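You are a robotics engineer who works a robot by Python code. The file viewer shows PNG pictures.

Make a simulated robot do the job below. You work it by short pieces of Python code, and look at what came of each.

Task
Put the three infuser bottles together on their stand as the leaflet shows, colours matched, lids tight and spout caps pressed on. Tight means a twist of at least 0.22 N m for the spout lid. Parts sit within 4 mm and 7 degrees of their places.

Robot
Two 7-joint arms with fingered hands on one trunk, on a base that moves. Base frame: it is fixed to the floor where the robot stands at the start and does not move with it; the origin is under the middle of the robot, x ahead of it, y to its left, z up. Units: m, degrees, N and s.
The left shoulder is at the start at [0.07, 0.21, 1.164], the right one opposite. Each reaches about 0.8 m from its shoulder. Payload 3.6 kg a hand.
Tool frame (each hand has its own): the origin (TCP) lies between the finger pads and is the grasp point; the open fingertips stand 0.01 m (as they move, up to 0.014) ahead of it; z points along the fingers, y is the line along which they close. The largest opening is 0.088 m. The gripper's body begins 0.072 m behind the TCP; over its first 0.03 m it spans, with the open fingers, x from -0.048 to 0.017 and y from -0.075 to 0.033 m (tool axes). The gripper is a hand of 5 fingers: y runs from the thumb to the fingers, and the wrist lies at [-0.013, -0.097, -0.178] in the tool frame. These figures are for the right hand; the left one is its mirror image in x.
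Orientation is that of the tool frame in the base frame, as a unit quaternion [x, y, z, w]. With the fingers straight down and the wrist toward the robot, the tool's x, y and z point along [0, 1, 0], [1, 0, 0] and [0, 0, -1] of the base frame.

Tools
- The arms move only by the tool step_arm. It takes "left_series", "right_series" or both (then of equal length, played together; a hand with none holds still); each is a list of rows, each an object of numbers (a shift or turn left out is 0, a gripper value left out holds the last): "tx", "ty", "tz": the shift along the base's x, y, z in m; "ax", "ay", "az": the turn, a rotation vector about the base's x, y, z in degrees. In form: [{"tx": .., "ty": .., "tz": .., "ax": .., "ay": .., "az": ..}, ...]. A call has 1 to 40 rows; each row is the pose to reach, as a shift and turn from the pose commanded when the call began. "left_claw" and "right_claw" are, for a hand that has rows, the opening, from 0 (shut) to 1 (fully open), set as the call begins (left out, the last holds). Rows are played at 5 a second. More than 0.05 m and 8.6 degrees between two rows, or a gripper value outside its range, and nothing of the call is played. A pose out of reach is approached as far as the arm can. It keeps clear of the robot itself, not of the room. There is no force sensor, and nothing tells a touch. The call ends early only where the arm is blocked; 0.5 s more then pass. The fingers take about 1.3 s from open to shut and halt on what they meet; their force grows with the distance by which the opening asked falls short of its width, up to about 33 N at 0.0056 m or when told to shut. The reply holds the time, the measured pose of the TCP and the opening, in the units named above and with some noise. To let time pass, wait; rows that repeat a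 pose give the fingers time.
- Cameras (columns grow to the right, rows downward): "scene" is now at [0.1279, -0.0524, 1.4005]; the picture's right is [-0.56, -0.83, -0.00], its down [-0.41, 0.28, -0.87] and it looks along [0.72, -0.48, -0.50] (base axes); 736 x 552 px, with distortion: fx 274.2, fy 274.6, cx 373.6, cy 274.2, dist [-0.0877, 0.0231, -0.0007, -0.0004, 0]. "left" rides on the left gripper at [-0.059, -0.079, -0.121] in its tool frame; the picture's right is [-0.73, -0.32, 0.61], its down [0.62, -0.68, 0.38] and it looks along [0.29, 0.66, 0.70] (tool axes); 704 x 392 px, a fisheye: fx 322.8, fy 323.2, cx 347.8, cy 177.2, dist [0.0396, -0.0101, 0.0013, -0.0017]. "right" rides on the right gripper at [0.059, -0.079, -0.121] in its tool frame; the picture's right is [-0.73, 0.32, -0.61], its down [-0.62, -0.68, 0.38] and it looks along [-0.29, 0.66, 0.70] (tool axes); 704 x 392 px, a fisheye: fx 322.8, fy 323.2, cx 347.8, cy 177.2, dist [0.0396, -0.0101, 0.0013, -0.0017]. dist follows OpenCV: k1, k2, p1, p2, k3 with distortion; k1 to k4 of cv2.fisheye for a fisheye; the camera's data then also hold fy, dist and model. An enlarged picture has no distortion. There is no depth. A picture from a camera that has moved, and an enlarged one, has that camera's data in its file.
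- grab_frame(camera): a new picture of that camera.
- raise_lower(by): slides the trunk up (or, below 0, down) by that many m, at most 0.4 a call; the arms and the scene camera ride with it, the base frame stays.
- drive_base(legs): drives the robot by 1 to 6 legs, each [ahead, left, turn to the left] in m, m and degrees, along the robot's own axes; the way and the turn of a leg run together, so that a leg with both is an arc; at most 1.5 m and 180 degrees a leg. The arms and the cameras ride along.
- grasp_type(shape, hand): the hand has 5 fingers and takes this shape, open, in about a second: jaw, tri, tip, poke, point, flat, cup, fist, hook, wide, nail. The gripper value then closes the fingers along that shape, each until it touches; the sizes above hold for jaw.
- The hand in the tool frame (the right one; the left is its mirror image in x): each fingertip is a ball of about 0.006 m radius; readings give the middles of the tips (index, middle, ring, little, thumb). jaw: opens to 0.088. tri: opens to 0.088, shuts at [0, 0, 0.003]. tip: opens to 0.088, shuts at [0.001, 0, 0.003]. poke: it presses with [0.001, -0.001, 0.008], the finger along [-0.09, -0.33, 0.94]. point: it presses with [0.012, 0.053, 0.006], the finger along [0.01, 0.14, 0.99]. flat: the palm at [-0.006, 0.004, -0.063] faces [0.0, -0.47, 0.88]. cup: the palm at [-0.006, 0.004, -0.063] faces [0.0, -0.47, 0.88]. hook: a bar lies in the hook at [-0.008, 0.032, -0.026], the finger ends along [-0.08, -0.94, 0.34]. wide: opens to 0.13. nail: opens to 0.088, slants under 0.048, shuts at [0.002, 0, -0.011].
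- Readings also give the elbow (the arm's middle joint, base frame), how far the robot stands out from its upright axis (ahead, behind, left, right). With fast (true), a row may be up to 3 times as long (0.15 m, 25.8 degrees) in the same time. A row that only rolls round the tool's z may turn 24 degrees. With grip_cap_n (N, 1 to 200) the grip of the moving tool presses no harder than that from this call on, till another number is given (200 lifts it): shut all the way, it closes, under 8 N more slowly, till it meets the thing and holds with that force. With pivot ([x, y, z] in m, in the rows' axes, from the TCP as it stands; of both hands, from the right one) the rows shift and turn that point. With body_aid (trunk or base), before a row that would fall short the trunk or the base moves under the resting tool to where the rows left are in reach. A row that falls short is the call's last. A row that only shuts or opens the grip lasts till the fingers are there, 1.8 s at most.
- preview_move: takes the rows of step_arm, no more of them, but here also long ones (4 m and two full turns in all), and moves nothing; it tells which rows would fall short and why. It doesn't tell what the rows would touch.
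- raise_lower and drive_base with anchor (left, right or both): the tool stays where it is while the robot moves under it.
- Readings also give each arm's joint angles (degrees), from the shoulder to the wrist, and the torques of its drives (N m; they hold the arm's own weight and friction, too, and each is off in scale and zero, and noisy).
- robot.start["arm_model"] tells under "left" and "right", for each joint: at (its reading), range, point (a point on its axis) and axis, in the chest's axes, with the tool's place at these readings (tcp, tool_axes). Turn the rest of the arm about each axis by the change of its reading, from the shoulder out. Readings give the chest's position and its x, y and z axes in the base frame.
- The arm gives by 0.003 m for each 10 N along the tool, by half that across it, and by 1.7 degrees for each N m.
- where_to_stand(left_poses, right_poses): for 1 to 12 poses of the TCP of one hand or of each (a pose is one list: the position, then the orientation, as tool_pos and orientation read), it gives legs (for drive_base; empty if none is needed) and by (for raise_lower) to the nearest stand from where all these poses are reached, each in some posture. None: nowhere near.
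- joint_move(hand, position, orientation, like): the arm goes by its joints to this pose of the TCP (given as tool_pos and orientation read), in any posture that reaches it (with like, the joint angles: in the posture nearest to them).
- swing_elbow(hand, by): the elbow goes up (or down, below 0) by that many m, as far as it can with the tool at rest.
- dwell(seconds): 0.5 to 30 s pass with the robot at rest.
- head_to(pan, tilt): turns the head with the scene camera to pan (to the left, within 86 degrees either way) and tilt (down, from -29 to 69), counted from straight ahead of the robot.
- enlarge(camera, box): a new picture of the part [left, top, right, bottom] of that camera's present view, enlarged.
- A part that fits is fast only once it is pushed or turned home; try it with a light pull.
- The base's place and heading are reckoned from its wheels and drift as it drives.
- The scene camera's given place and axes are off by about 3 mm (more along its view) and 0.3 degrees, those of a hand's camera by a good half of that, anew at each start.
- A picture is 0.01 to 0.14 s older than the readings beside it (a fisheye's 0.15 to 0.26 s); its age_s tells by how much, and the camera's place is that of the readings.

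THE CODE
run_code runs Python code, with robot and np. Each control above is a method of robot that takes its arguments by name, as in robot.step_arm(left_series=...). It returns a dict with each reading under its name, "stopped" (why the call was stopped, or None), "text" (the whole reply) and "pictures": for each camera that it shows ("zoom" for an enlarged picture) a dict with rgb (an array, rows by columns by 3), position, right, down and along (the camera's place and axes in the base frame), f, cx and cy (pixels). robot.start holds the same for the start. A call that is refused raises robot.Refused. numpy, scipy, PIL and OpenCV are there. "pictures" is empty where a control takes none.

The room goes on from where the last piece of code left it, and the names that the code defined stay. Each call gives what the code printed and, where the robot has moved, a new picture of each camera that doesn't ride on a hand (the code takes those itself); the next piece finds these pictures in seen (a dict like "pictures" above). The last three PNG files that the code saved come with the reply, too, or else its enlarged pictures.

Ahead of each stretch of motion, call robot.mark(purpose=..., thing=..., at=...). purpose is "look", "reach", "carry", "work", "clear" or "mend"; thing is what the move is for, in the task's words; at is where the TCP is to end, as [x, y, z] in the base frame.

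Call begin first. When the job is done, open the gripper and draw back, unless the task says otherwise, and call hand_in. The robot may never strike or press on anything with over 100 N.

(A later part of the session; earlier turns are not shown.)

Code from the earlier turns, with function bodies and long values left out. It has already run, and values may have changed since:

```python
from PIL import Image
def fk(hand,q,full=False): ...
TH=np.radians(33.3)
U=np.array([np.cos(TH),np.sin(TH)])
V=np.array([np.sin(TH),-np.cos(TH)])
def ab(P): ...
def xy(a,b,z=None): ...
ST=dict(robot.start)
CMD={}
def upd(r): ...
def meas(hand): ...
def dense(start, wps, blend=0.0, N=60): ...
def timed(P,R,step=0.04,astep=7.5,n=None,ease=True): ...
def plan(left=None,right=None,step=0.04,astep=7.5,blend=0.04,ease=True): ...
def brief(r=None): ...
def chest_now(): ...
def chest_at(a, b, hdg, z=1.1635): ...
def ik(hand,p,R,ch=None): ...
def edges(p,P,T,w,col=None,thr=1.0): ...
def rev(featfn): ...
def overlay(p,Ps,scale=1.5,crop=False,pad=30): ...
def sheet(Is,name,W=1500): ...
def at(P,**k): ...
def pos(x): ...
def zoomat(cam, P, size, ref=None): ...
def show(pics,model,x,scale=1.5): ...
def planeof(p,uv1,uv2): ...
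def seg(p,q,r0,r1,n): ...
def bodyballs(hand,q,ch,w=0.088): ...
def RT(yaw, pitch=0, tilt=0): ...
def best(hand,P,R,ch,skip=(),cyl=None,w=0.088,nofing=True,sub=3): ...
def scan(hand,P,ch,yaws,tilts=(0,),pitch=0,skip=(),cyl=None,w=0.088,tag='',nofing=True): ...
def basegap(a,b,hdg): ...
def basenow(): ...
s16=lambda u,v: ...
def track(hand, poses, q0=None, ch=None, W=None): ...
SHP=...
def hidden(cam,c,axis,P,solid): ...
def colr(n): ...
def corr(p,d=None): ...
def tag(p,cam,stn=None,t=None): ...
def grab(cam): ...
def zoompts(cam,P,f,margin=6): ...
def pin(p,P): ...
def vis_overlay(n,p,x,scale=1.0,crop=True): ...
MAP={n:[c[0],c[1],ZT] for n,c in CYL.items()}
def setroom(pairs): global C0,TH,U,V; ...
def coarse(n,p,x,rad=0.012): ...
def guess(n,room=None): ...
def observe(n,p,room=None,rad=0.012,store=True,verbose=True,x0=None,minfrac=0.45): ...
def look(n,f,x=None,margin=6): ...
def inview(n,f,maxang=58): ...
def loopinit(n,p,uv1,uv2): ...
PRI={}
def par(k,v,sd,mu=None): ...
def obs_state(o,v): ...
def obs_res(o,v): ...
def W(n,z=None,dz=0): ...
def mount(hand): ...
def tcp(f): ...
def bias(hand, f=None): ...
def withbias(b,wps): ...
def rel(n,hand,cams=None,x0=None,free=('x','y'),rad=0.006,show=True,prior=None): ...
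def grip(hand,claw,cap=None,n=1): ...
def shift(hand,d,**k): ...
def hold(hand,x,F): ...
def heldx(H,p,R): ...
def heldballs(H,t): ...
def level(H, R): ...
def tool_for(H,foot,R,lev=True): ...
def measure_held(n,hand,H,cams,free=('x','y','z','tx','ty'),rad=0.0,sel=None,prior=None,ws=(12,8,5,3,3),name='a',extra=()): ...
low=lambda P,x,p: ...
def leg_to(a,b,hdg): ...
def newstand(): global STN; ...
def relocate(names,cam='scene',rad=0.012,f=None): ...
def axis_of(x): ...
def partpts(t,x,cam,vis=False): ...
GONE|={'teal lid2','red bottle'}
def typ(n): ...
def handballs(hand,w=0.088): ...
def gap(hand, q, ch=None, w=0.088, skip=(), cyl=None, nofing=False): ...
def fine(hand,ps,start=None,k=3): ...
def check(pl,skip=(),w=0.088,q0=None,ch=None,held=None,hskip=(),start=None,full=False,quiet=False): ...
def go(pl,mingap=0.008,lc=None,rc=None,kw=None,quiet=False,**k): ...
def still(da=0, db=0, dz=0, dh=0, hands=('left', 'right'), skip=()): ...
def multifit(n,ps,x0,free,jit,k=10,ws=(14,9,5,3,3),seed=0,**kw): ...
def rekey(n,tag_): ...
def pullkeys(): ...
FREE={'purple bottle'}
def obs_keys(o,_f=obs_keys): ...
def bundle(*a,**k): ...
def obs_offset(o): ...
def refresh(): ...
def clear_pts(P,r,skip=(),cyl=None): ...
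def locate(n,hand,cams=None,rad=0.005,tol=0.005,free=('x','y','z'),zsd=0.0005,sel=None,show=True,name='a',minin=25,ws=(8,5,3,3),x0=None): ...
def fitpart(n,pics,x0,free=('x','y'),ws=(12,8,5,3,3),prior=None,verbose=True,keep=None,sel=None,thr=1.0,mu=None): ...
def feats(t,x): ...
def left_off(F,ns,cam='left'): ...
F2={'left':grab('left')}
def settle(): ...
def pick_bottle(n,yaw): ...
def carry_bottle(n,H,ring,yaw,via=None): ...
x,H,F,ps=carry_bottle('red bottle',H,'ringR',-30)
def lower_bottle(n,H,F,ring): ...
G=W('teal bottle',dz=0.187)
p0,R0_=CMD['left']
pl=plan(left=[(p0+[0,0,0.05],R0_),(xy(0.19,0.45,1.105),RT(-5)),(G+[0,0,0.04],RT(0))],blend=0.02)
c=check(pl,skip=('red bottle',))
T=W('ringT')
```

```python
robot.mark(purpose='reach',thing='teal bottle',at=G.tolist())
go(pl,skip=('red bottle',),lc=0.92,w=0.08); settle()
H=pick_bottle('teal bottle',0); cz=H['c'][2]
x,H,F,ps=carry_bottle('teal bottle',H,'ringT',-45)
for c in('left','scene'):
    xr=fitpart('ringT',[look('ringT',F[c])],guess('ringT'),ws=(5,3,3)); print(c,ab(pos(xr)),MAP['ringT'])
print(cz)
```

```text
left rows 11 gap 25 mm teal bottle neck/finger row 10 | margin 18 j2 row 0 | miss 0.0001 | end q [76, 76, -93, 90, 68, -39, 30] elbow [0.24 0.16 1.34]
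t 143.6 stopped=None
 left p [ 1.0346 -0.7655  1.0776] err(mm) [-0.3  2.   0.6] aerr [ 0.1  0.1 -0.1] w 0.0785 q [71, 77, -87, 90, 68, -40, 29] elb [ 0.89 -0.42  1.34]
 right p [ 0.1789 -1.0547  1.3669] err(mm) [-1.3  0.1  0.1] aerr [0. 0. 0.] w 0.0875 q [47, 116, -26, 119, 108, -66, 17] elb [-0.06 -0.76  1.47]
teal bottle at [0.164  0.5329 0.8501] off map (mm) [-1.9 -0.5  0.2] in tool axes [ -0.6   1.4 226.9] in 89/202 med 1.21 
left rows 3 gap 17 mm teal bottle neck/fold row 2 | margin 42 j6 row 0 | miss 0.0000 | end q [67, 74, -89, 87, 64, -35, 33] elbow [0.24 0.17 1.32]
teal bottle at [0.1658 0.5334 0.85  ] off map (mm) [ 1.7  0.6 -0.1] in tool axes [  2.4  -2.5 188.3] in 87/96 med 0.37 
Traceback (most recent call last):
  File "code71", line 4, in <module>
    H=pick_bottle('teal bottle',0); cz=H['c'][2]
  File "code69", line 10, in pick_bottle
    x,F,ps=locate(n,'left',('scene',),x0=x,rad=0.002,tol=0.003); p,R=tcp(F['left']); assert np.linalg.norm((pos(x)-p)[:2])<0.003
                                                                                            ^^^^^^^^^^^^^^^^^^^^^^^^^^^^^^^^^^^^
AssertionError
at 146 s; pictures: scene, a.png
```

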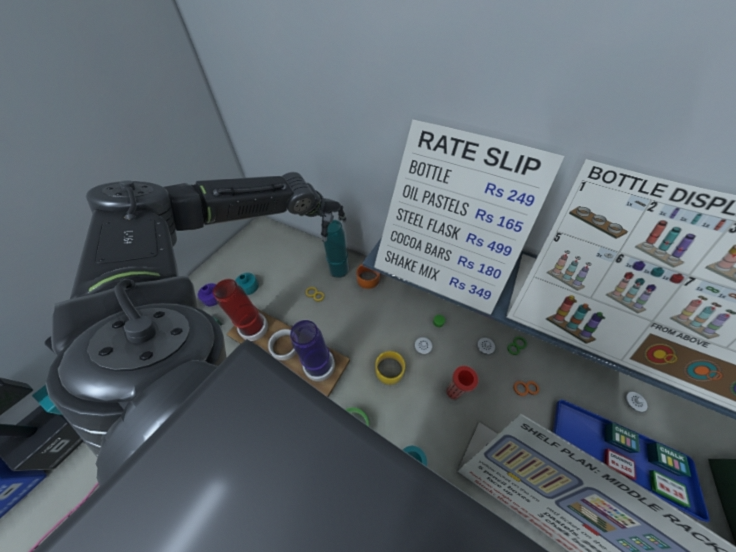

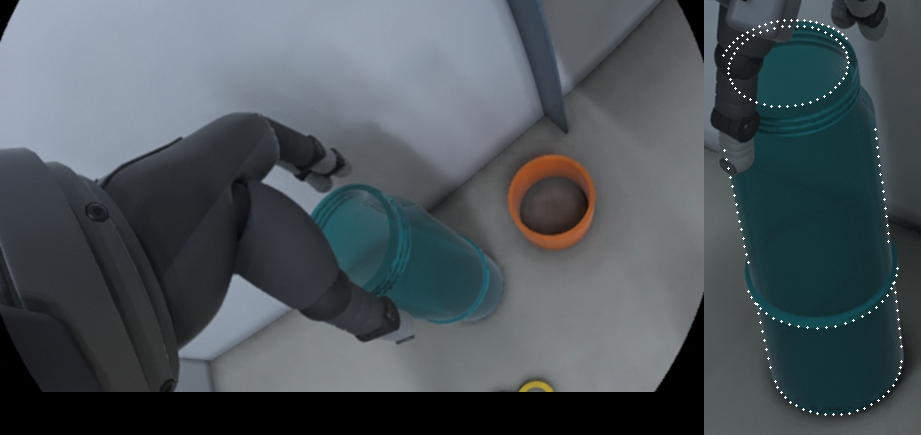

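```python
def locate(n,hand,cams=None,rad=0.005,tol=0.005,free=('x','y','z'),zsd=0.0005,sel=None,show=True,name='a',minin=25,ws=(8,5,3,3),x0=None,F=None):
    cams=cams or (hand,); F=F or {c:grab(c) for c in set(tuple(cams)+(hand,))}; g=x0 or guess(n); ps=[look(n,F[c],g) for c in cams]
    fr=list(free)+(['yaw'] if typ(n)=='loop' else []); starts=[g]+([coarse(n,p,g,rad) for p in ps] if rad else [])
    xs=[fitpart(n,ps,s,fr,ws=ws,prior={'z':zsd,'yaw':1},sel=sel,verbose=False) for s in starts]; x=max(xs,key=lambda x:x['_in'])
    p,R=tcp(F[hand]); d=pos(x)-pos(g)
    print('%s at'%n,ab(pos(x)),'off map (mm)',np.round(d*1000,1),'in tool axes',np.round(R.inv().apply(pos(x)-p)*1000,1),'in %d/%d med %.2f'%(x['_in'],x['_n'],x['_med']),('yaw %.1f'%np.degrees(x['yaw']-TH)) if 'yaw' in x else '')
    if show: sheet([Image.fromarray(F[hand]['rgb'])]+[vis_overlay(n,q,x) for q in ps],name)
    assert x['_in']>=minin and x['_in']>=0.4*x['_n'] and np.linalg.norm(d[:2])<tol,'not where expected'
    return x,F,ps
x,F,ps=locate('teal bottle','left',('scene',),rad=0); p,R=tcp(F['left']); d=pos(x)-p; d[2]=0
go(shift('left',d),skip=('teal bottle',),lc=0.0,kw=dict(grip_cap_n=14),quiet=True,w=0.07); print(ST['left_width'])
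if ST['left_width']>0.056: grip('left',0,14)
F={'left':grab('left')}; H=hold('left',x,F); print(H); GONE.add('teal bottle'); FREE.add('teal bottle'); refresh(); cz=H['c'][2]
x,H,F,ps=carry_bottle('teal bottle',H,'ringT',-45)
for c in('left','scene'):
    xr=fitpart('ringT',[look('ringT',F[c])],guess('ringT'),ws=(5,3,3)); print(c,ab(pos(xr)),MAP['ringT'])
```

```text
teal bottle at [0.1659 0.5335 0.8499] off map (mm) [-0.   0.1 -0.1] in tool axes [  2.5  -2.5 188.4] in 87/95 med 0.34 
left rows 1 gap 17 mm teal bottle neck/fold row 0 | margin 46 j6 row 0 | miss 0.0000 | end q [67, 75, -89, 87, 64, -35, 32] elbow [0.24 0.17 1.32]
0.062
t 147.6 width 0.0481 tips [[-0.0073, 0.0302, 0.0032], [0.0063, 0.0294, 0.0034], [0.0213, -0.0052, -0.0494], [0.0304, -0.0073, -0.0536], [0.0, -0.0315, 0.0031]] torq [10.37, 4.51, 7.09, -0.06, -0.11, 0.46, -0.01] None
{'c': array([-0.0007,  0.0005,  0.1882]), 'ax': array([-0.0007,  0.0039, -1.    ])}
left rows 13 gap 38 mm wallB/finger row 0 | margin 14 j4 row 11 | miss 0.0001 | end q [76, 128, -106, 130, 114, -38, -60] elbow [ 0.23 -0.09  1.4 ] | held gap 9 ringT row 12
t 151.0 stopped=None
 left p [ 0.8444 -0.522   1.0902] err(mm) [-0.2  1.4  3.5] aerr [0.1 0.  0.2] w 0.0475 q [80, 129, -107, 130, 113, -41, -59] elb [ 0.72 -0.2   1.39]
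 right p [ 0.1806 -1.0544  1.3676] err(mm) [0.4 0.4 0.8] aerr [0. 0. 0.] w 0.0875 q [47, 116, -24, 118, 108, -67, 17] elb [-0.06 -0.76  1.47]
teal bottle   x=0.8444(0.10) y=-0.5182(0.09) z=0.9026(0.09) tx=-0.0099(0.70) ty=-0.0175(0.73) | n 144 in 82 med 0.90
  held: foot in tool axes [ -0.2  -2.6 186.1] tilt deg (tool x,y) [-0.48  1.01] | room [0.1487 0.2203 0.9026] lean [-0.57 -1.  ]
ringT         x=0.8437(0.06) y=-0.5246(0.04) | n 37 in 18 med 1.10
left [0.1445 0.2252 0.8675] [np.float64(0.14450000256222315), np.float64(0.22500002011709574), np.float64(0.8674746137954078)]
ringT         x=0.8437(0.06) y=-0.5243(0.05) | n 67 in 45 med 0.34
scene [0.1447 0.2249 0.8675] [np.float64(0.14450000256222315), np.float64(0.22500002011709574), np.float64(0.8674746137954078)]
at 152 s; pictures: scene, a.png
```

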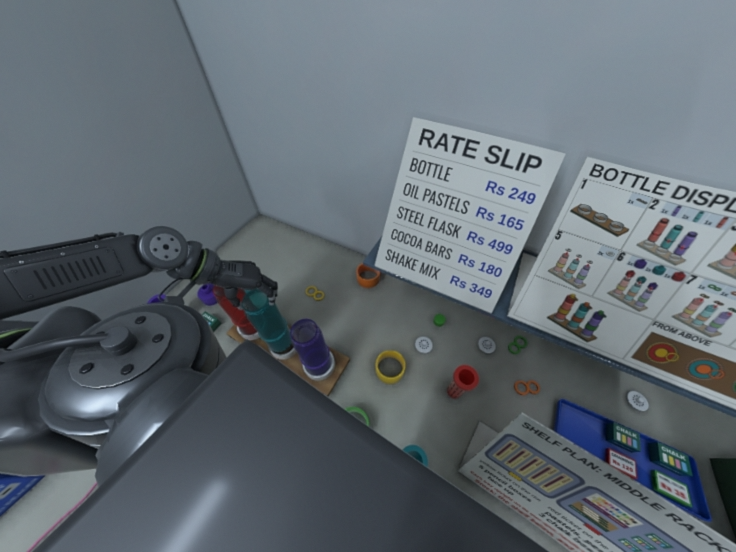

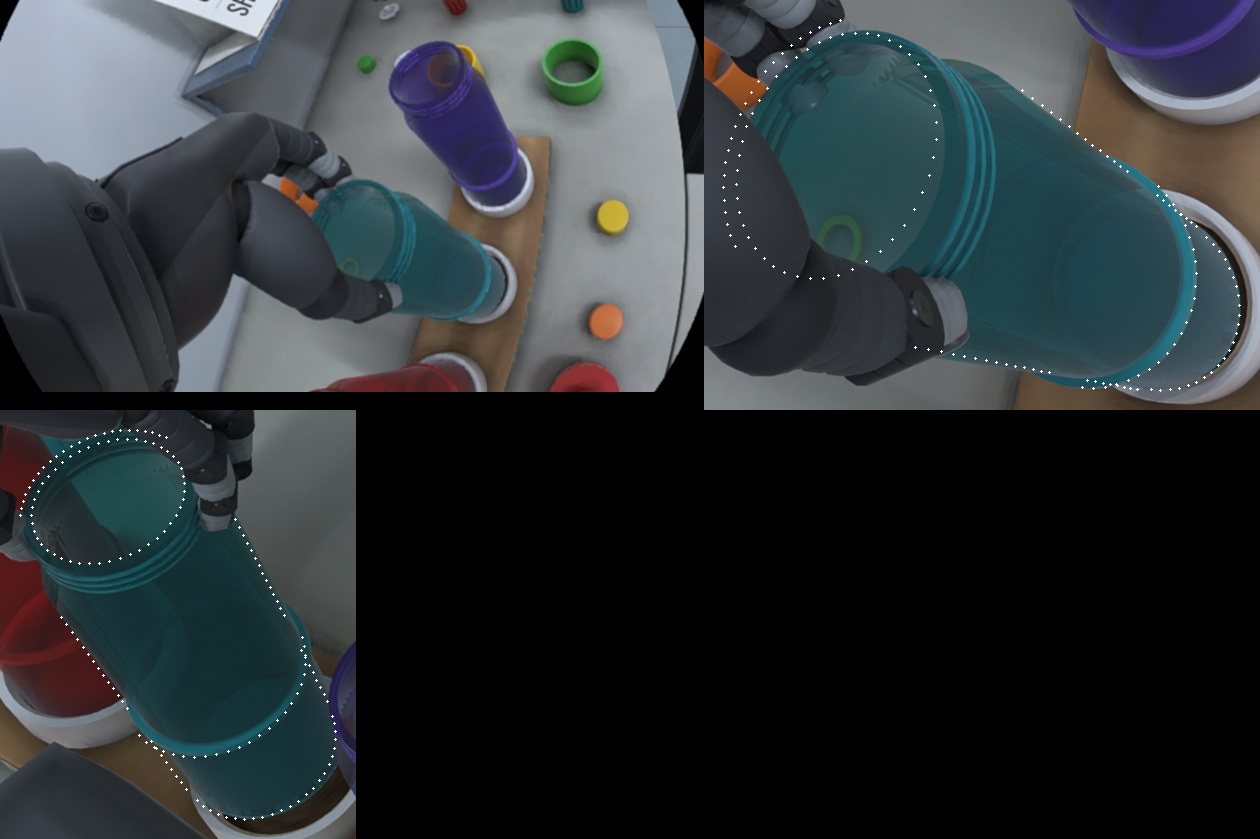

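```python
p,R=tcp(F['left']); x0=heldx(dict(c=np.array([0,-0.001,0.1885]),ax=np.array([0,0,-1.])),p,R)
jit=dict(x=0.002,y=0.002,z=0.001,tx=0.01,ty=0.01); Is=[]
for pp in([ps[0]],[ps[1]],ps):
    x=multifit('teal bottle',pp,x0,('x','y','z','tx','ty'),jit,k=10,ws=(10,6,4,3),prior={'z':0.001},mu={'z':x0['z']}); H2=hold('left',x,F)
    print([q['_cam'] for q in pp],ab(pos(x)),np.round(np.degrees([x['tx'],x['ty']]),2),np.round(H2['c']*1000,1))
sheet([vis_overlay('teal bottle',q,x,1.3) for q in ps],'a')
```

```text
[59, 58, 58, 57, 57, 57, 57, 57, 45, 37] 79 0.43
['left'] [0.1476 0.2217 0.9003] [-0.28 -0.03] [  0.1  -0.9 188.4]
[78, 78, 78, 78, 78, 78, 41, 40, 39, 39] 101 0.41
['scene'] [0.1471 0.2229 0.9004] [-0.12 -0.02] [  0.5   0.3 188.3]
[89, 88, 87, 87, 86, 86, 86, 86, 85, 64] 143 0.61
['left', 'scene'] [0.1469 0.2222 0.9017] [-0.16  0.76] [ -0.1  -0.1 186.9]
at 152 s; pictures: a.png
```

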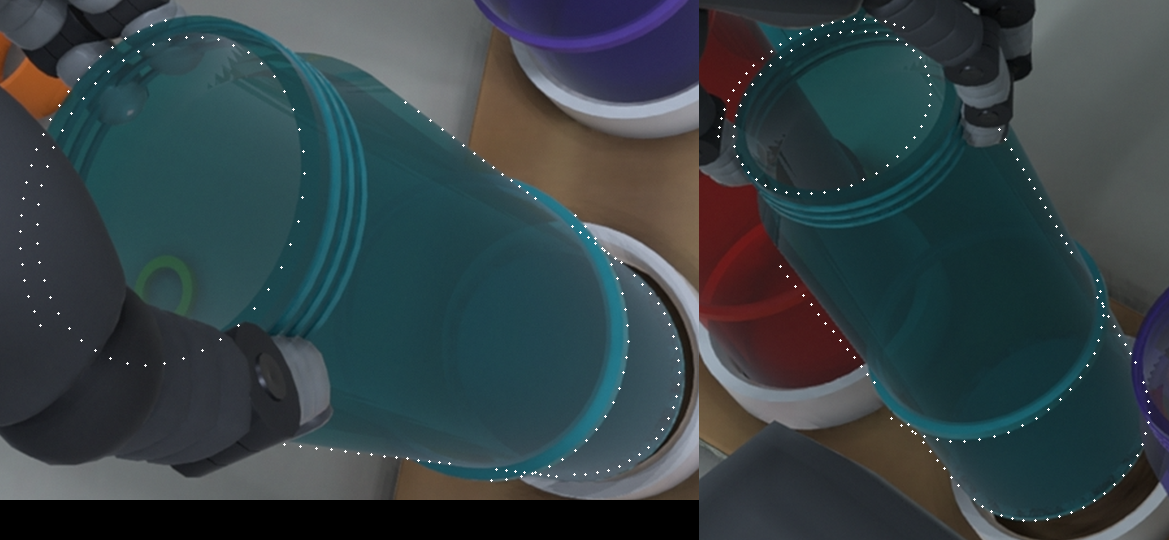

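```python
H=dict(c=np.array([0.0003,-0.0003,0.1883]),ax=np.array([-0.002,0.003,-1.]))
lower_bottle('teal bottle',H,F,'ringT')
```

```text
left rows 6 gap 50 mm purple bottle/finger row 5 | margin 14 j4 row 0 | miss 0.0000 | end q [80, 125, -114, 128, 110, -35, -60] elbow [ 0.24 -0.09  1.38]
pushed back by [-0.7 -1.7  1.2] [-1.94, 1.29, 5.0, 1.17, 0.39, 0.36, 0.02]
t 155.0 width 0.0807 tips [[-0.0074, 0.0462, 0.0035], [0.0068, 0.0458, 0.0032], [0.0209, -0.0056, -0.0476], [0.03, -0.0066, -0.053], [-0.0004, -0.0477, 0.0018]] torq [-2.49, 2.22, 5.08, 1.8, 0.26, 0.23, -0.03] None
teal bottle at [0.1433 0.2251 0.8686] off map (mm) [-1.  -0.7  1.2] in tool axes [ -0.1  -3.3 187.7] in 84/143 med 0.91
at 155 s; pictures: scene, a.png
```

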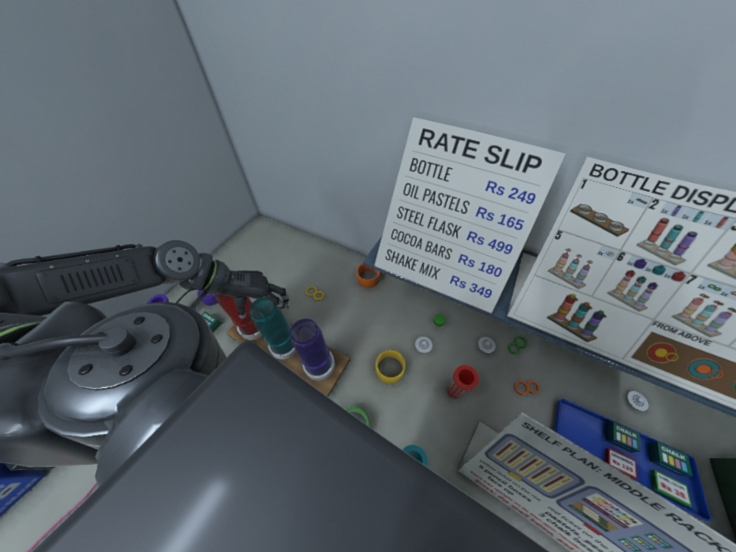

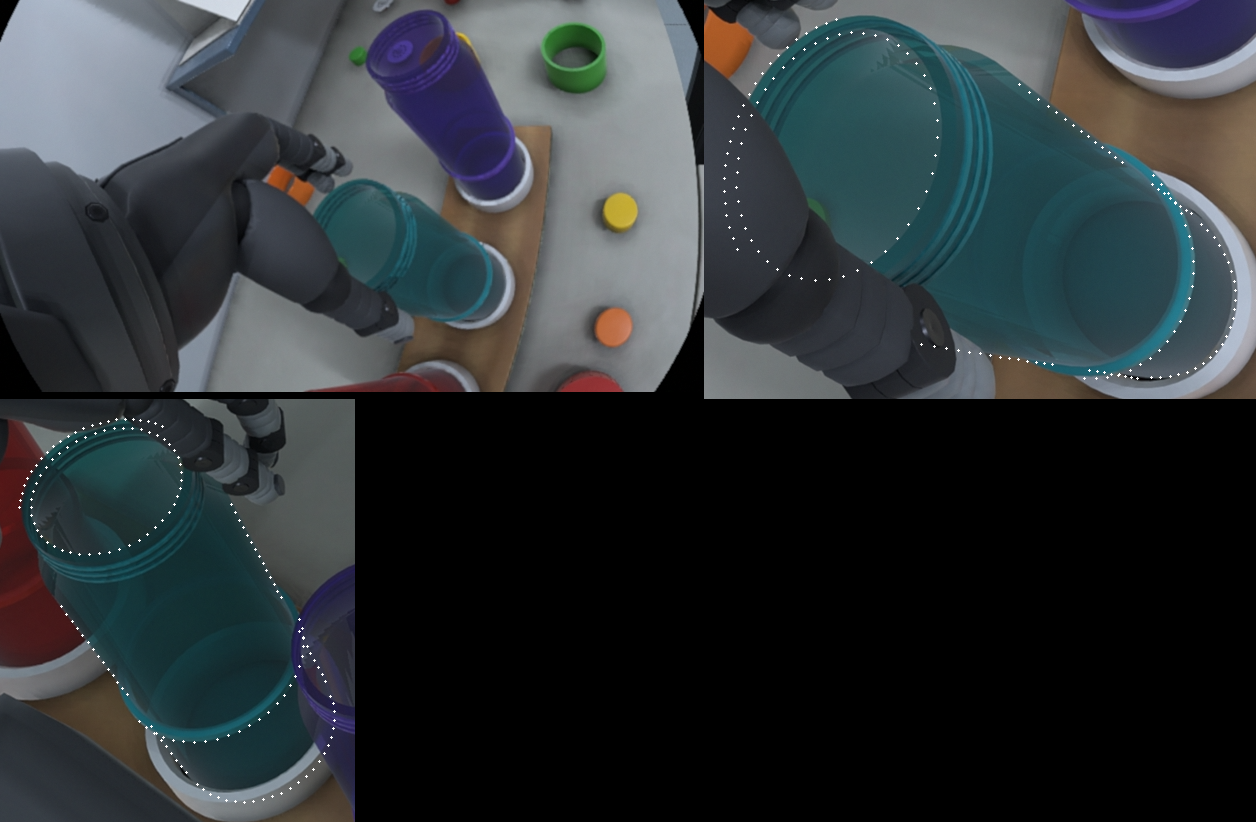

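```python
def chain(hand,segs,q0=None,ch=None,start=None,w=0.088,quiet=False):
    # segs: (name, waypoints, skip, held balls)
    q=q0; st=start or CMD[hand]; worst=dict(gap=9,margin=99,miss=0)
    for name,wps,skip,hb in segs:
        ps=timed(*dense(st,wps,0.02),0.04)
        if not quiet: print('  %-8s'%name,end=' ')
        c=check({hand:ps},skip=skip,q0=q,ch=ch,start={hand:st},held={hand:hb} if hb is not None else None,hskip=tuple(s.lstrip('!') for s in skip)+('table',),w=w,quiet=quiet); q={hand:c[hand]}; st=ps[-1]
        worst=dict(gap=min(worst['gap'],c['gap']),margin=min(worst['margin'],c['margin']),miss=max(worst['miss'],c['miss']))
    return q,st,worst
ZR=MAP['ringT'][2]+0.074
def sleeve_segs(n,bot,ypick,yplace,tilt=-52):
    Rp=RT(ypick,0,tilt); Rq=RT(yplace,0,tilt); G=W(n,dz=0.023)-Rp.apply([0,0,0.003]); Hs=dict(c=Rp.inv().apply(W(n)-G),ax=Rp.inv().apply([0,0,1.])); hb=heldballs(Hs,'sleeve')
    top=tool_for(Hs,W(bot,dz=0.207),Rq); end=tool_for(Hs,W(bot,dz=0.074),Rq)
    return G,Rp,Rq,hb,top,end
for yp in(-90,-75,-60):
    print('orange',yp)
    G,Rp,Rq,hb,top,end=sleeve_segs('orange sleeve','teal bottle',yp,-80); p0,R0_=CMD['left']
    chain('left',[('reach',[(p0+[0,0,0.05],R0_),(xy(0.14,0.40,1.11),RT((yp-45)/2,0,-25)),(G+[0,0,0.08]-0.02*np.r_[V,0],Rp),(G+[0,0,0.03],Rp),(G,Rp)],('teal bottle','orange sleeve'),None),
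      ('carry',[(G+[0,0,0.06],Rp),(xy(0.10,0.46,1.11),Rp),(top[0]+[0,0,0.012],top[1]),top],('!orange sleeve',),hb),('down',[end],('teal bottle','!orange sleeve'),None)])
```

```text
orange -90
  reach    left rows 15 gap -9 mm teal bottle neck/fore row 14 | margin 0 j7 row 14 | miss 0.0001 | end q [25, 47, -51, 56, 150, -31, -172] elbow [0.16 0.17 1.17]
  carry    left rows 14 gap -3 mm teal bottle neck/fore row 0 | margin 0 j5 row 8 | miss 0.0001 | end q [79, 141, -122, 133, 157, -28, -172] elbow [ 0.19 -0.16  1.39] | held gap 12 teal bottle neck row 13
  down     left rows 5 gap -24 mm teal bottle neck/fold row 4 | margin 0 j3 row 4 | miss 0.0113 | end q [108, 143, -147, 114, 134, -34, -167] elbow [ 0.18 -0.15  1.27]
orange -75
  reach    left rows 15 gap -28 mm teal bottle neck/fore row 14 | margin 13 j4 row 1 | miss 0.0001 | end q [20, 48, -50, 67, -19, 10, 6] elbow [0.17 0.16 1.16]
  carry    left rows 14 gap -19 mm teal bottle neck/fore row 0 | margin 4 j2 row 13 | miss 0.0001 | end q [83, 143, -123, 133, -30, 30, 15] elbow [ 0.19 -0.17  1.37] | held gap 12 teal bottle neck row 13
  down     left rows 5 gap -24 mm teal bottle neck/fold row 4 | margin 0 j3 row 4 | miss 0.0148 | end q [105, 140, -147, 115, -41, 32, 10] elbow [ 0.19 -0.15  1.28]
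orange -60
  reach    left rows 15 gap 12 mm table/finger row 14 | margin 13 j4 row 1 | miss 0.0001 | end q [44, 52, -95, 74, -55, -25, 73] elbow [0.17 0.21 1.21]
  carry    left rows 14 gap 14 mm shelf/finger row 5 | margin 6 j2 row 13 | miss 0.0001 | end q [78, 141, -122, 133, -21, 28, 6] elbow [ 0.19 -0.16  1.39] | held gap 12 teal bottle neck row 13
  down     left rows 5 gap -24 mm teal bottle neck/fold row 4 | margin 0 j3 row 3 | miss 0.0180 | end q [101, 136, -147, 115, -33, 29, 5] elbow [ 0.2  -0.14  1.3 ]
at 155 s; pictures: none, as the robot has not moved
```

```python
for tilt in(48,55):
  for yp in(10,25,40):
    print('orange',tilt,yp)
    G,Rp,Rq,hb,top,end=sleeve_segs('orange sleeve','teal bottle',yp,60,tilt); p0,R0_=CMD['left']
    chain('left',[('reach',[(p0+[0,0,0.05],R0_),(xy(0.14,0.40,1.11),RT((yp-45)/2,0,25)),(G+[0,0,0.09]+0.03*np.r_[U,0]-0.02*np.r_[V,0],Rp),(G+[0,0,0.03],Rp),(G,Rp)],('teal bottle','orange sleeve'),None)])
chB=chest_at(-0.25,-0.19,0,1.39)
for bot in('red bottle','teal bottle','purple bottle'):
    for dz in(0.23,0.097): scan('left',W(bot,dz=dz),chB,range(45,106,15),(52,),skip=(bot,),tag=bot+' %.2f'%dz,nofing=False)
for n in('yellow sleeve','green sleeve'): scan('left',W(n,dz=0.023),chB,range(30,106,15),(52,),skip=(n,),tag=n,nofing=False)
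```

```text
orange 48 10
  reach    left rows 15 gap 2 mm orange sleeve/fold row 14 | margin 0 j5 row 14 | miss 0.0001 | end q [33, 43, -61, 40, 164, -31, -50] elbow [0.14 0.2  1.17]
orange 48 25
  reach    left rows 17 gap -24 mm teal bottle neck/fore row 16 | margin 0 j5 row 12 | miss 0.0001 | end q [22, 46, -49, 58, 159, -9, -42] elbow [0.16 0.16 1.16]
orange 48 40
  reach    left rows 18 gap -29 mm teal bottle neck/fore row 17 | margin 0 j7 row 17 | miss 0.0001 | end q [23, 50, -59, 69, -40, -15, 172] elbow [0.17 0.16 1.17]
orange 55 10
  reach    left rows 16 gap -11 mm teal bottle neck/fore row 15 | margin 0 j5 row 12 | miss 0.0001 | end q [34, 36, -54, 24, 163, -45, -52] elbow [0.11 0.22 1.16]
orange 55 25
  reach    left rows 17 gap -35 mm teal bottle neck/fore row 16 | margin 0 j5 row 12 | miss 0.0001 | end q [18, 41, -38, 51, 160, -19, -48] elbow [0.14 0.16 1.14]
orange 55 40
  reach    left rows 19 gap -4 mm teal bottle neck/fore row 18 | margin 14 j4 row 1 | miss 0.0001 | end q [42, 51, -96, 64, 114, 29, 42] elbow [0.17 0.2  1.2 ]
red bottle 0.23 left
  tilt 52  | 45: m37 g30 red bott/fo | 60: m32 g30 red bott/fo | 75: m21 g30 red bott/fo | 90: m15 g30 red bott/fo | 105: m16 g29 red bott/fo
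red bottle 0.10 left
  tilt 52  | 45: m41 g5 red bott/fo | 60: m33 g5 red bott/fo | 75: m14 g5 red bott/fo | 90: m10 g5 red bott/fo | 105: m14 g5 red bott/fo
teal bottle 0.23 left
  tilt 52  | 45: m21 g30 teal bot/fo | 60: m15 g30 teal bot/fo | 75: m11 g29 teal bot/fo | 90: m10 g29 teal bot/fo | 105: m13 g29 teal bot/fo
teal bottle 0.10 left
  tilt 52  | 45: m38 g5 teal bot/fo | 60: m21 g5 teal bot/fo | 75: m17 g5 teal bot/fo | 90: m20 g5 teal bot/fo | 105: m11 g5 teal bot/fo
purple bottle 0.23 left
  tilt 52  | 45: m8 g29 purple b/fo | 60: m5 g29 purple b/fo | 75: m5 g29 purple b/fo | 90: m8 g29 purple b/fo | 105: m6 g29 purple b/fo
purple bottle 0.10 left
  tilt 52  | 45: m27 g5 purple b/fo | 60: m22 g5 purple b/fo | 75: m19 g5 purple b/fo | 90: m14 g5 purple b/fo | 105: m8 g5 purple b/fo
yellow sleeve left
  tilt 52  | 30: m32 g1 yellow s/fo | 45: m29 g1 yellow s/fo | 60: m26 g0 yellow s/fo | 75: m2 g-0 teal bas/wr | 90: m1 g-32 teal bas/wr | 105: m0 g-22 teal bas/fo
green sleeve left
  tilt 52  | 30: m5 g1 green sl/fo | 45: m2 g1 green sl/fo | 60: m22 g0 green sl/fo | 75: m22 g0 green sl/fo | 90: m15 g1 green sl/fo | 105: m3 g1 green sl/fo
at 155 s; pictures: none, as the robot has not moved
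```

```python
def sweep(hand,P,R,ch,skip=(),w=0.088,minm=4):
    sol,d=ik(hand,P,R,ch); out=[]
    for s in sol[sol[:,7]>minm][::2]:
        X,N=bodyballs(hand,s[:7],ch,w); N=np.array(N); k=(N=='fore')|(N=='upper')|(N=='wrist')|(N=='cam'); g,n,i=clear_pts(ab(X[k,:3]),X[k,3],skip); out.append((g,n,N[k][i],s))
    return out,d
cp,cR=chest_now()
for z in(1.363,1.40):
  for tilt in(50,):
    for yp in(15,30,45,60,75,90,105):
        R=RT(yp,0,tilt); out,d=sweep('left',W('orange sleeve',dz=0.023),R,(np.r_[cp[:2],z],cR))
        if not out: print(z,tilt,yp,'none %.3f'%d); continue
        b=max(out,key=lambda o:o[0]); good=[o for o in out if o[0]>0.02]
        print(z,tilt,yp,'d %.3f best %.0f %s/%s'%(d,b[0]*1000,b[1],b[2]),np.round(b[3][:7]).astype(int),'elbow',np.round(ab(b[3][8:]),2),'n good',len(good),'elbow a range',(min(ab(o[3][8:])[0] for o in good).round(2),max(ab(o[3][8:])[0] for o in good).round(2)) if good else '')
```

```text
1.363 50 15 d 0.575 best 57 teal bottle neck/fore [  61   40 -141   45   80   40   92] elbow [0.13 0.26 1.22] n good 27 elbow a range (np.float64(-0.01), np.float64(0.15))
1.363 50 30 d 0.546 best 50 teal bottle neck/fore [  65   43 -142   60  114   37   64] elbow [0.14 0.26 1.24] n good 18 elbow a range (np.float64(-0.07), np.float64(0.16))
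1.363 50 45 d 0.525 best 47 teal bottle neck/fore [  67   43 -141   69  144   43   44] elbow [0.14 0.27 1.25] n good 17 elbow a range (np.float64(-0.11), np.float64(0.16))
1.363 50 60 d 0.514 best 52 shelf/cam [  67   40 -139   74  -14  -53 -146] elbow [0.12 0.28 1.24] n good 9 elbow a range (np.float64(-0.13), np.float64(0.15))
1.363 50 75 d 0.514 best 39 teal bottle neck/fore [  53   42 -111   74   -6  -62 -164] elbow [0.13 0.25 1.21] n good 8 elbow a range (np.float64(-0.12), np.float64(0.13))
1.363 50 90 d 0.526 best 51 purple bottle/fore [ 17 -19  38  69 -78 -25 124] elbow [-0.13  0.14  1.09] n good 9 elbow a range (np.float64(-0.13), np.float64(0.1))
1.363 50 105 d 0.548 best 49 shelf/fore [ 19 -13  24  60  97  48 -32] elbow [-0.1   0.16  1.09] n good 12 elbow a range (np.float64(-0.13), np.float64(-0.07))
1.4 50 15 d 0.601 best 42 teal bottle neck/fore [ 45  20 141  13 151  54 115] elbow [0.07 0.24 1.18] n good 40 elbow a range (np.float64(0.07), np.float64(0.07))
1.4 50 30 d 0.573 best 49 teal bottle neck/fore [  57   37 -141   46  110   38   74] elbow [0.11 0.26 1.24] n good 19 elbow a range (np.float64(-0.03), np.float64(0.13))
1.4 50 45 d 0.553 best 49 teal bottle neck/fore [  59   37 -141   57  142   42   52] elbow [0.11 0.27 1.25] n good 21 elbow a range (np.float64(-0.08), np.float64(0.14))
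1.4 50 60 d 0.542 best 52 purple bottle neck/fore [  58   36 -132   62  -18  -49 -144] elbow [0.11 0.26 1.24] n good 29 elbow a range (np.float64(-0.12), np.float64(0.13))
1.4 50 75 d 0.542 best 36 shelf/fore [  51   35 -116   62   -6  -58 -157] elbow [0.1  0.25 1.22] n good 13 elbow a range (np.float64(-0.13), np.float64(0.11))
1.4 50 90 d 0.554 best 52 shelf/cam [  22  -18   48   57 -105  -19  146] elbow [-0.12  0.17  1.13] n good 13 elbow a range (np.float64(-0.13), np.float64(0.08))
1.4 50 105 d 0.574 best 43 shelf/fore [ 22  -9  22  45 -88 -48 161] elbow [-0.09  0.18  1.13] n good 17 elbow a range (np.float64(-0.13), np.float64(-0.06))
at 155 s; pictures: none, as the robot has not moved
```

```python
def listsol(hand,P,R,ch=None,skip=(),every=5,minm=2):
    ch=ch or chest_now(); sol,d=ik(hand,P,R,ch); print('d %.3f'%d); sol=sol[sol[:,7]>minm]
    for s in sol[::every]:
        X,N=bodyballs(hand,s[:7],ch); N=np.array(N); k=(N=='fore')|(N=='upper'); g=clear_pts(ab(X[k,:3]),X[k,3],skip); print('  ',np.round(s[:7]).astype(int).tolist(),'m%.0f'%s[7],'elbow',np.round(ab(s[8:]),2),'gap %.0f'%(g[0]*1000))
print('hover'); listsol('left',W('orange sleeve',dz=0.13)+0.03*np.r_[U,0]-0.02*np.r_[V,0],RT(20,0,50),every=4)
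print('pick'); listsol('left',W('orange sleeve',dz=0.023),RT(20,0,50),every=4)
print('top T'); listsol('left',W('teal bottle',dz=0.23),RT(50,0,50),chB,every=4)
print('end T'); listsol('left',W('teal bottle',dz=0.097),RT(50,0,50),chB,every=4)
```

```text
[17, 7, 44, 79, 48, -72, -8] m9 elbow [0.01 0.16 1.08] gap -42
   [12, 12, 35, 79, 55, -66, -3] m15 elbow [0.04 0.14 1.08] gap -31
   [8, 19, 27, 79, 62, -59, 2] m22 elbow [0.07 0.12 1.08] gap -42
   [2, 37, 6, 79, -101, 41, -170] m2 elbow [0.14 0.1  1.12] gap -19
   [2, 44, -3, 79, -93, 33, -168] m4 elbow [0.17 0.1  1.14] gap -1
   [4, 51, -14, 79, -83, 26, -169] m3 elbow [0.19 0.1  1.17] gap 17
   [24, 67, -55, 79, -21, 9, 150] m22 elbow [0.23 0.14 1.24] gap 48
   [43, 70, -82, 79, 35, 10, 103] m65 elbow [0.23 0.16 1.27] gap 63
   [64, 69, -111, 79, 65, 16, 81] m36 elbow [0.23 0.18 1.3 ] gap 75
   [80, 65, -136, 79, 81, 24, 75] m11 elbow [0.22 0.21 1.32] gap 86
   [84, 11, 143, 79, 140, 78, 99] m3 elbow [0.01 0.34 1.31] gap 90
   [20, 4, 48, 79, -136, 75, 169] m3 elbow [-0.01  0.17  1.08] gap -45
pick
d 0.566
   [15, 23, 7, 51, 86, -39, -20] m42 elbow [0.08 0.15 1.1 ] gap -43
   [14, 28, -3, 51, 97, -34, -20] m47 elbow [0.1  0.15 1.11] gap -58
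   [15, 33, -15, 51, 110, -29, -23] m49 elbow [0.11 0.15 1.12] gap -51
   [18, 38, -27, 51, 126, -24, -28] m38 elbow [0.13 0.16 1.13] gap -40
   [21, 42, -40, 51, 146, -21, -38] m18 elbow [0.14 0.17 1.15] gap -27
   [36, 48, -78, 51, -151, -20, -76] m13 elbow [0.16 0.2  1.19] gap 7
   [44, 49, -95, 51, -130, -23, -87] m34 elbow [0.16 0.21 1.2 ] gap 21
   [51, 48, -111, 51, -114, -28, -94] m36 elbow [0.15 0.23 1.21] gap 33
   [57, 45, -127, 51, -100, -33, -97] m20 elbow [0.15 0.25 1.22] gap 45
   [62, 42, -141, 51, -89, -38, -97] m6 elbow [0.13 0.26 1.23] gap 55
   [61, 8, 138, 51, -23, -67, -73] m9 elbow [0.  0.3 1.2] gap 36
   [58, 5, 127, 51, -14, -69, -68] m12 elbow [-0.01  0.29  1.19] gap 32
   [53, 2, 117, 51, -5, -70, -62] m11 elbow [-0.02  0.28  1.17] gap 35
   [49, 0, 106, 51, 3, -70, -56] m11 elbow [-0.03  0.27  1.16] gap 29
   [44, -1, 95, 51, 12, -69, -51] m12 elbow [-0.03  0.25  1.14] gap 11
   [39, -1, 84, 51, 21, -68, -46] m13 elbow [-0.03  0.24  1.13] gap -7
   [34, 0, 73, 51, 30, -66, -40] m15 elbow [-0.02  0.22  1.11] gap -25
   [29, 2, 62, 51, 39, -63, -36] m18 elbow [-0.01  0.21  1.1 ] gap -39
   [25, 5, 52, 51, 47, -59, -31] m22 elbow [0.   0.19 1.1 ] gap -46
   [21, 9, 41, 51, 56, -55, -27] m26 elbow [0.02 0.18 1.09] gap -50
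   [18, 13, 31, 51, 65, -50, -24] m31 elbow [0.03 0.17 1.09] gap -45
   [16, 17, 20, 51, 74, -46, -22] m35 elbow [0.05 0.16 1.09] gap -26
   [15, 22, 10, 51, 84, -40, -20] m41 elbow [0.07 0.15 1.1 ] gap -41
   [14, 27, -1, 51, -86, 35, 160] m12 elbow [0.09 0.15 1.11] gap -54
   [15, 32, -12, 51, -73, 30, 158] m14 elbow [0.11 0.15 1.12] gap -54
   [17, 37, -24, 51, -58, 25, 153] m19 elbow [0.13 0.16 1.13] gap -43
   [20, 41, -37, 51, -40, 21, 145] m27 elbow [0.14 0.16 1.14] gap -31
   [25, 45, -51, 51, -16, 19, 131] m41 elbow [0.15 0.17 1.16] gap -17
   [31, 47, -66, 51, 10, 19, 115] m49 elbow [0.16 0.19 1.17] gap -3
   [38, 49, -83, 51, 35, 21, 101] m49 elbow [0.16 0.2  1.19] gap 11
   [46, 49, -99, 51, 54, 24, 91] m48 elbow [0.16 0.22 1.2 ] gap 24
   [53, 47, -115, 51, 70, 29, 85] m32 elbow [0.15 0.23 1.22] gap 36
   [59, 44, -131, 51, 83, 34, 83] m16 elbow [0.14 0.25 1.23] gap 48
   [63, 41, -145, 51, 94, 39, 83] m2 elbow [0.13 0.27 1.23] gap 58
   [60, 7, 135, 51, 159, 68, 108] m5 elbow [-0.   0.3  1.2] gap 34
   [38, 0, 81, 51, -157, 67, 136] m7 elbow [-0.03  0.23  1.12] gap -12
   [33, 1, 70, 51, -148, 65, 141] m16 elbow [-0.02  0.22  1.11] gap -30
   [28, 3, 60, 51, -139, 62, 145] m19 elbow [-0.01  0.2   1.1 ] gap -41
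   [24, 6, 49, 51, -130, 58, 150] m22 elbow [0.   0.19 1.1 ] gap -47
   [21, 10, 39, 51, -122, 54, 153] m19 elbow [0.02 0.17 1.09] gap -51
   [18, 14, 28, 51, -113, 49, 156] m16 elbow [0.04 0.16 1.09] gap -40
   [16, 18, 18, 51, -104, 44, 159] m13 elbow [0.06 0.16 1.09] gap -29
top T
d 0.325
   [-20, 13, 36, 126, 42, -58, 45] m18 elbow [ 0.05 -0.2   1.11] gap 158
   [-26, 22, 32, 126, 41, -50, 55] m18 elbow [ 0.09 -0.22  1.13] gap 159
   [-32, 31, 29, 126, 38, -44, 66] m18 elbow [ 0.13 -0.24  1.16] gap 159
   [-38, 40, 27, 126, 33, -37, 80] m18 elbow [ 0.17 -0.24  1.2 ] gap 159
   [-45, 50, 25, 126, 24, -32, 97] m18 elbow [ 0.2  -0.24  1.24] gap 159
   [-52, 59, 26, 126, 11, -29, 118] m14 elbow [ 0.23 -0.22  1.28] gap 159
   [-63, 68, 29, 126, -4, -28, 141] m3 elbow [ 0.25 -0.2   1.32] gap 159
   [-2, -6, 50, 126, 38, -75, 22] m6 elbow [-0.05 -0.11  1.08] gap 158
   [-10, 1, 44, 126, 40, -68, 31] m13 elbow [-0.01 -0.15  1.08] gap 158
   [-17, 9, 39, 126, 42, -61, 40] m18 elbow [ 0.03 -0.19  1.1 ] gap 158
   [-23, 18, 34, 126, -139, 54, -130] m18 elbow [ 0.07 -0.21  1.12] gap 158
   [-29, 26, 31, 126, -140, 47, -120] m18 elbow [ 0.11 -0.23  1.14] gap 159
   [-35, 35, 28, 126, -144, 40, -107] m18 elbow [ 0.15 -0.24  1.18] gap 159
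   [-41, 45, 26, 126, -151, 34, -92] m13 elbow [ 0.19 -0.24  1.22] gap 159
   [163, 75, 142, 126, 143, 42, 19] m5 elbow [ 0.26 -0.08  1.44] gap 159
   [-4, -4, 49, 126, -141, 74, -156] m7 elbow [-0.04 -0.12  1.08] gap 158
   [-12, 3, 43, 126, -139, 67, -147] m14 elbow [-0.   -0.16  1.09] gap 158
   [-18, 11, 38, 126, -138, 60, -138] m18 elbow [ 0.04 -0.19  1.1 ] gap 158
   [-1, 101, -51, 126, -35, -39, -167] m5 elbow [ 0.27 -0.1   1.43] gap 159
   [-27, 109, -32, 126, -39, -46, -154] m18 elbow [ 0.26 -0.06  1.46] gap 159
   [-40, 118, -26, 126, -41, -53, -143] m18 elbow [ 0.24 -0.02  1.48] gap 159
   [-48, 128, -25, 126, -42, -60, -134] m18 elbow [0.21 0.03 1.49] gap 159
   [-55, 137, -26, 126, -41, -67, -124] m10 elbow [0.18 0.07 1.49] gap 159
   [96, 103, -137, 126, 161, 30, -17] m3 elbow [ 0.27 -0.17  1.36] gap 159
   [44, 98, -91, 126, 151, 35, 1] m13 elbow [ 0.27 -0.13  1.4 ] gap 159
   [-10, 103, -44, 126, 144, 41, 16] m18 elbow [ 0.27 -0.09  1.43] gap 159
   [-31, 111, -30, 126, 140, 47, 29] m18 elbow [ 0.25 -0.05  1.46] gap 159
   [-42, 121, -26, 126, 138, 55, 39] m18 elbow [ 0.23 -0.    1.48] gap 159
   [-50, 130, -25, 126, 138, 62, 49] m16 elbow [0.2  0.04 1.49] gap 159
   [-56, 140, -27, 126, 140, 69, 58] m7 elbow [0.17 0.08 1.49] gap 159
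end T
d 0.416
   [-23, 14, 26, 103, 49, -32, 31] m37 elbow [ 0.05 -0.22  1.11] gap 102
   [-27, 22, 19, 103, 44, -25, 45] m39 elbow [ 0.09 -0.23  1.13] gap 102
   [-30, 31, 13, 103, 32, -19, 65] m36 elbow [ 0.13 -0.23  1.15] gap 102
   [-32, 40, 6, 103, 10, -15, 96] m34 elbow [ 0.16 -0.22  1.18] gap 102
   [-33, 50, -1, 103, -17, -16, 132] m33 elbow [ 0.2  -0.2   1.21] gap 102
   [-31, 59, -10, 103, -36, -20, 159] m13 elbow [ 0.22 -0.18  1.24] gap 102
   [-2, 77, -55, 103, -50, -36, -167] m5 elbow [ 0.26 -0.11  1.3 ] gap 102
   [42, 79, -105, 103, -50, -43, -157] m15 elbow [ 0.26 -0.07  1.32] gap 102
   [73, 73, -143, 103, -49, -51, -149] m4 elbow [ 0.25 -0.03  1.34] gap 102
   [14, -19, 73, 103, 39, -71, -16] m4 elbow [-0.11 -0.04  1.1 ] gap 102
   [5, -16, 63, 103, 43, -64, -8] m7 elbow [-0.1  -0.08  1.09] gap 102
   [-3, -11, 53, 103, 47, -58, 0] m12 elbow [-0.07 -0.12  1.08] gap 102
   [-10, -5, 44, 103, 49, -51, 7] m18 elbow [-0.04 -0.16  1.08] gap 102
   [-16, 2, 36, 103, 50, -43, 16] m25 elbow [-0.01 -0.19  1.09] gap 102
   [-21, 10, 29, 103, 50, -36, 26] m33 elbow [ 0.03 -0.21  1.1 ] gap 102
   [-25, 18, 23, 103, -133, 29, -142] m30 elbow [ 0.07 -0.22  1.12] gap 102
   [-29, 27, 16, 103, -141, 22, -126] m23 elbow [ 0.11 -0.23  1.14] gap 102
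   [-31, 36, 10, 103, -157, 17, -101] m7 elbow [ 0.15 -0.22  1.16] gap 102
   [-31, 59, -10, 103, 144, 20, -21] m20 elbow [ 0.22 -0.18  1.24] gap 102
   [-25, 68, -23, 103, 134, 27, -2] m30 elbow [ 0.24 -0.15  1.26] gap 102
   [-9, 75, -46, 103, 130, 34, 10] m34 elbow [ 0.25 -0.12  1.29] gap 102
   [30, 79, -92, 103, 130, 41, 20] m34 elbow [ 0.26 -0.08  1.31] gap 102
   [68, 75, -136, 103, 131, 49, 29] m11 elbow [ 0.25 -0.04  1.33] gap 102
   [16, -20, 76, 103, -142, 72, 162] m3 elbow [-0.12 -0.03  1.11] gap 101
   [7, -17, 65, 103, -138, 66, 170] m2 elbow [-0.1  -0.07  1.09] gap 102
   [-18, 4, 35, 103, -130, 41, -162] m10 elbow [ 0.   -0.19  1.09] gap 102
   [-22, 12, 28, 103, -130, 34, -152] m20 elbow [ 0.04 -0.21  1.11] gap 102
at 155 s; pictures: none, as the robot has not moved
```

```python
def nearest(hand,P,R,like,ch=None):
    sol,d=ik(hand,P,R,ch); return sol[np.abs(sol[:,:7]-np.array(like)).sum(1).argmin(),:7]
def jpath(hand,q0,q1,ch=None,skip=(),w=0.088,held=None,hskip=(),n=24):
    ch=ch or chest_now(); G=[];P=[];Hh=[]
    for t in np.linspace(0,1,n):
        q=np.array(q0)*(1-t)+np.array(q1)*t; G.append(gap(hand,q,ch,w,skip)); p,R=fk(hand,q); p=ch[1]@p+ch[0]; P.append(ab(p))
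        if held is not None: Hh.append(clear_pts(ab(held[:,:3]@(ch[1]@R).T+p),held[:,3],hskip))
    i=int(np.argmin([g[0] for g in G])); P=np.array(P); g=G[i][0]
    s='joint path gap %.0f %s/%s at %.2f; tool a %.2f..%.2f b %.2f..%.2f z %.2f..%.2f'%(G[i][0]*1000,G[i][1],G[i][2],i/(n-1),P[:,0].min(),P[:,0].max(),P[:,1].min(),P[:,1].max(),P[:,2].min(),P[:,2].max())
    if Hh: m=min(Hh,key=lambda g:g[0]); s+=' held %.0f %s'%(m[0]*1000,m[1]); g=min(g,m[0])
    print(s); return g
Rp=RT(20,0,52); G=W('orange sleeve',dz=0.023)-Rp.apply([0,0,0.003]); hov=G+[0,0,0.11]+0.035*np.r_[U,0]-0.025*np.r_[V,0]
p0,R0_=CMD['left']
pl=plan(left=[(p0+[0,0,0.05],R0_),(xy(0.16,0.36,1.13),RT(-25,0,10))],blend=0.02); c=check(pl,skip=('teal bottle',))
qh=nearest('left',hov,Rp,[72,67,-124,79,72,20,78]); print(qh); jpath('left',c['left'],qh)
q,st,wst=chain('left',[('down',[(G+[0,0,0.035],Rp),(G,Rp)],('orange sleeve',),None)],q0={'left':qh},start=(hov,Rp))
```

```text
left rows 6 gap 27 mm teal bottle neck/fold row 0 | margin 14 j4 row 1 | miss 0.0001 | end q [77, 107, -92, 113, 111, -43, -23] elbow [0.27 0.01 1.38]
[  73.6857   68.3308 -125.6301   79.238    70.6701   22.8454   81.3265]
joint path gap 46 wallB/finger at 1.00; tool a 0.10..0.17 b 0.36..0.52 z 0.99..1.13
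  down     left rows 5 gap 3 mm orange sleeve/fold row 4 | margin 22 j3 row 0 | miss 0.0000 | end q [56, 45, -124, 49, 76, 34, 87] elbow [0.15 0.24 1.22]
at 155 s; pictures: none, as the robot has not moved
```

```python
G=W('orange sleeve',dz=0.025)-Rp.apply([0,0,0.003])
robot.mark(purpose='reach',thing='orange sleeve',at=G.tolist())
go(pl,skip=('teal bottle',),lc=1.0,quiet=True)
def jmove(hand,P,R,like,mingap=0.02,**k):
    q=nearest(hand,P,R,like); assert jpath(hand,ST[hand+'_joint angles'],q,**k)>mingap
    r=upd(robot.joint_move(hand=hand,position=[float(v) for v in P],orientation=[float(v) for v in R.as_quat()],like=[float(v) for v in q])); CMD[hand]=(np.array(P),R); brief(); assert not r['stopped'],r['stopped']
jmove('left',hov,Rp,qh); settle()
x,F,ps=locate('orange sleeve','left')
for n in('red bottle','teal bottle','purple bottle'):
    x_=multifit(n,[look(n,F.setdefault('scene',grab('scene')))],guess(n),('x','y'),dict(x=0.001,y=0.001),k=3,ws=(6,4,3),sel=lambda P,x,p:P[:,2]>0.9); print(n,ab(pos(x_)))
```

```text
left rows 6 gap 27 mm teal bottle neck/fold row 0 | margin 14 j4 row 1 | miss 0.0001 | end q [77, 107, -92, 113, 111, -43, -23] elbow [0.27 0.01 1.38]
joint path gap 45 wallB/finger at 1.00; tool a 0.10..0.17 b 0.36..0.52 z 0.99..1.13
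t 159.8 stopped=None
 left p [ 0.9691 -0.7949  0.9843] err(mm) [-0.  -0.5 -0.4] aerr [-0.  -0.  -0.1] w 0.0829 q [68, 69, -120, 78, 67, 22, 83] elb [ 0.89 -0.45  1.31]
 right p [ 0.1807 -1.0561  1.3663] err(mm) [ 0.5 -1.3 -0.5] aerr [0. 0. 0.] w 0.0875 q [48, 115, -26, 119, 107, -67, 17] elb [-0.06 -0.76  1.47]
orange sleeve at [0.0584 0.5449 0.8503] off map (mm) [-0.4 -0.6  0.4] in tool axes [ 79.1  12.  117.3] in 22/39 med 0.63 
Traceback (most recent call last):
  File "code80", line 9, in <module>
    x,F,ps=locate('orange sleeve','left')
           ~~~~~~^^^^^^^^^^^^^^^^^^^^^^^^
  File "code72", line 9, in locate
    assert x['_in']>=minin and x['_in']>=0.4*x['_n'] and np.linalg.norm(d[:2])<tol,'not where expected'
           ^^^^^^^^^^^^^^^^^^^^^^^^^^^^^^^^^^^^^^^^^^^^^^^^^^^^^^^^^^^^^^^^^^^^^^^
AssertionError: not where expected
at 160 s; pictures: scene, a.png
```

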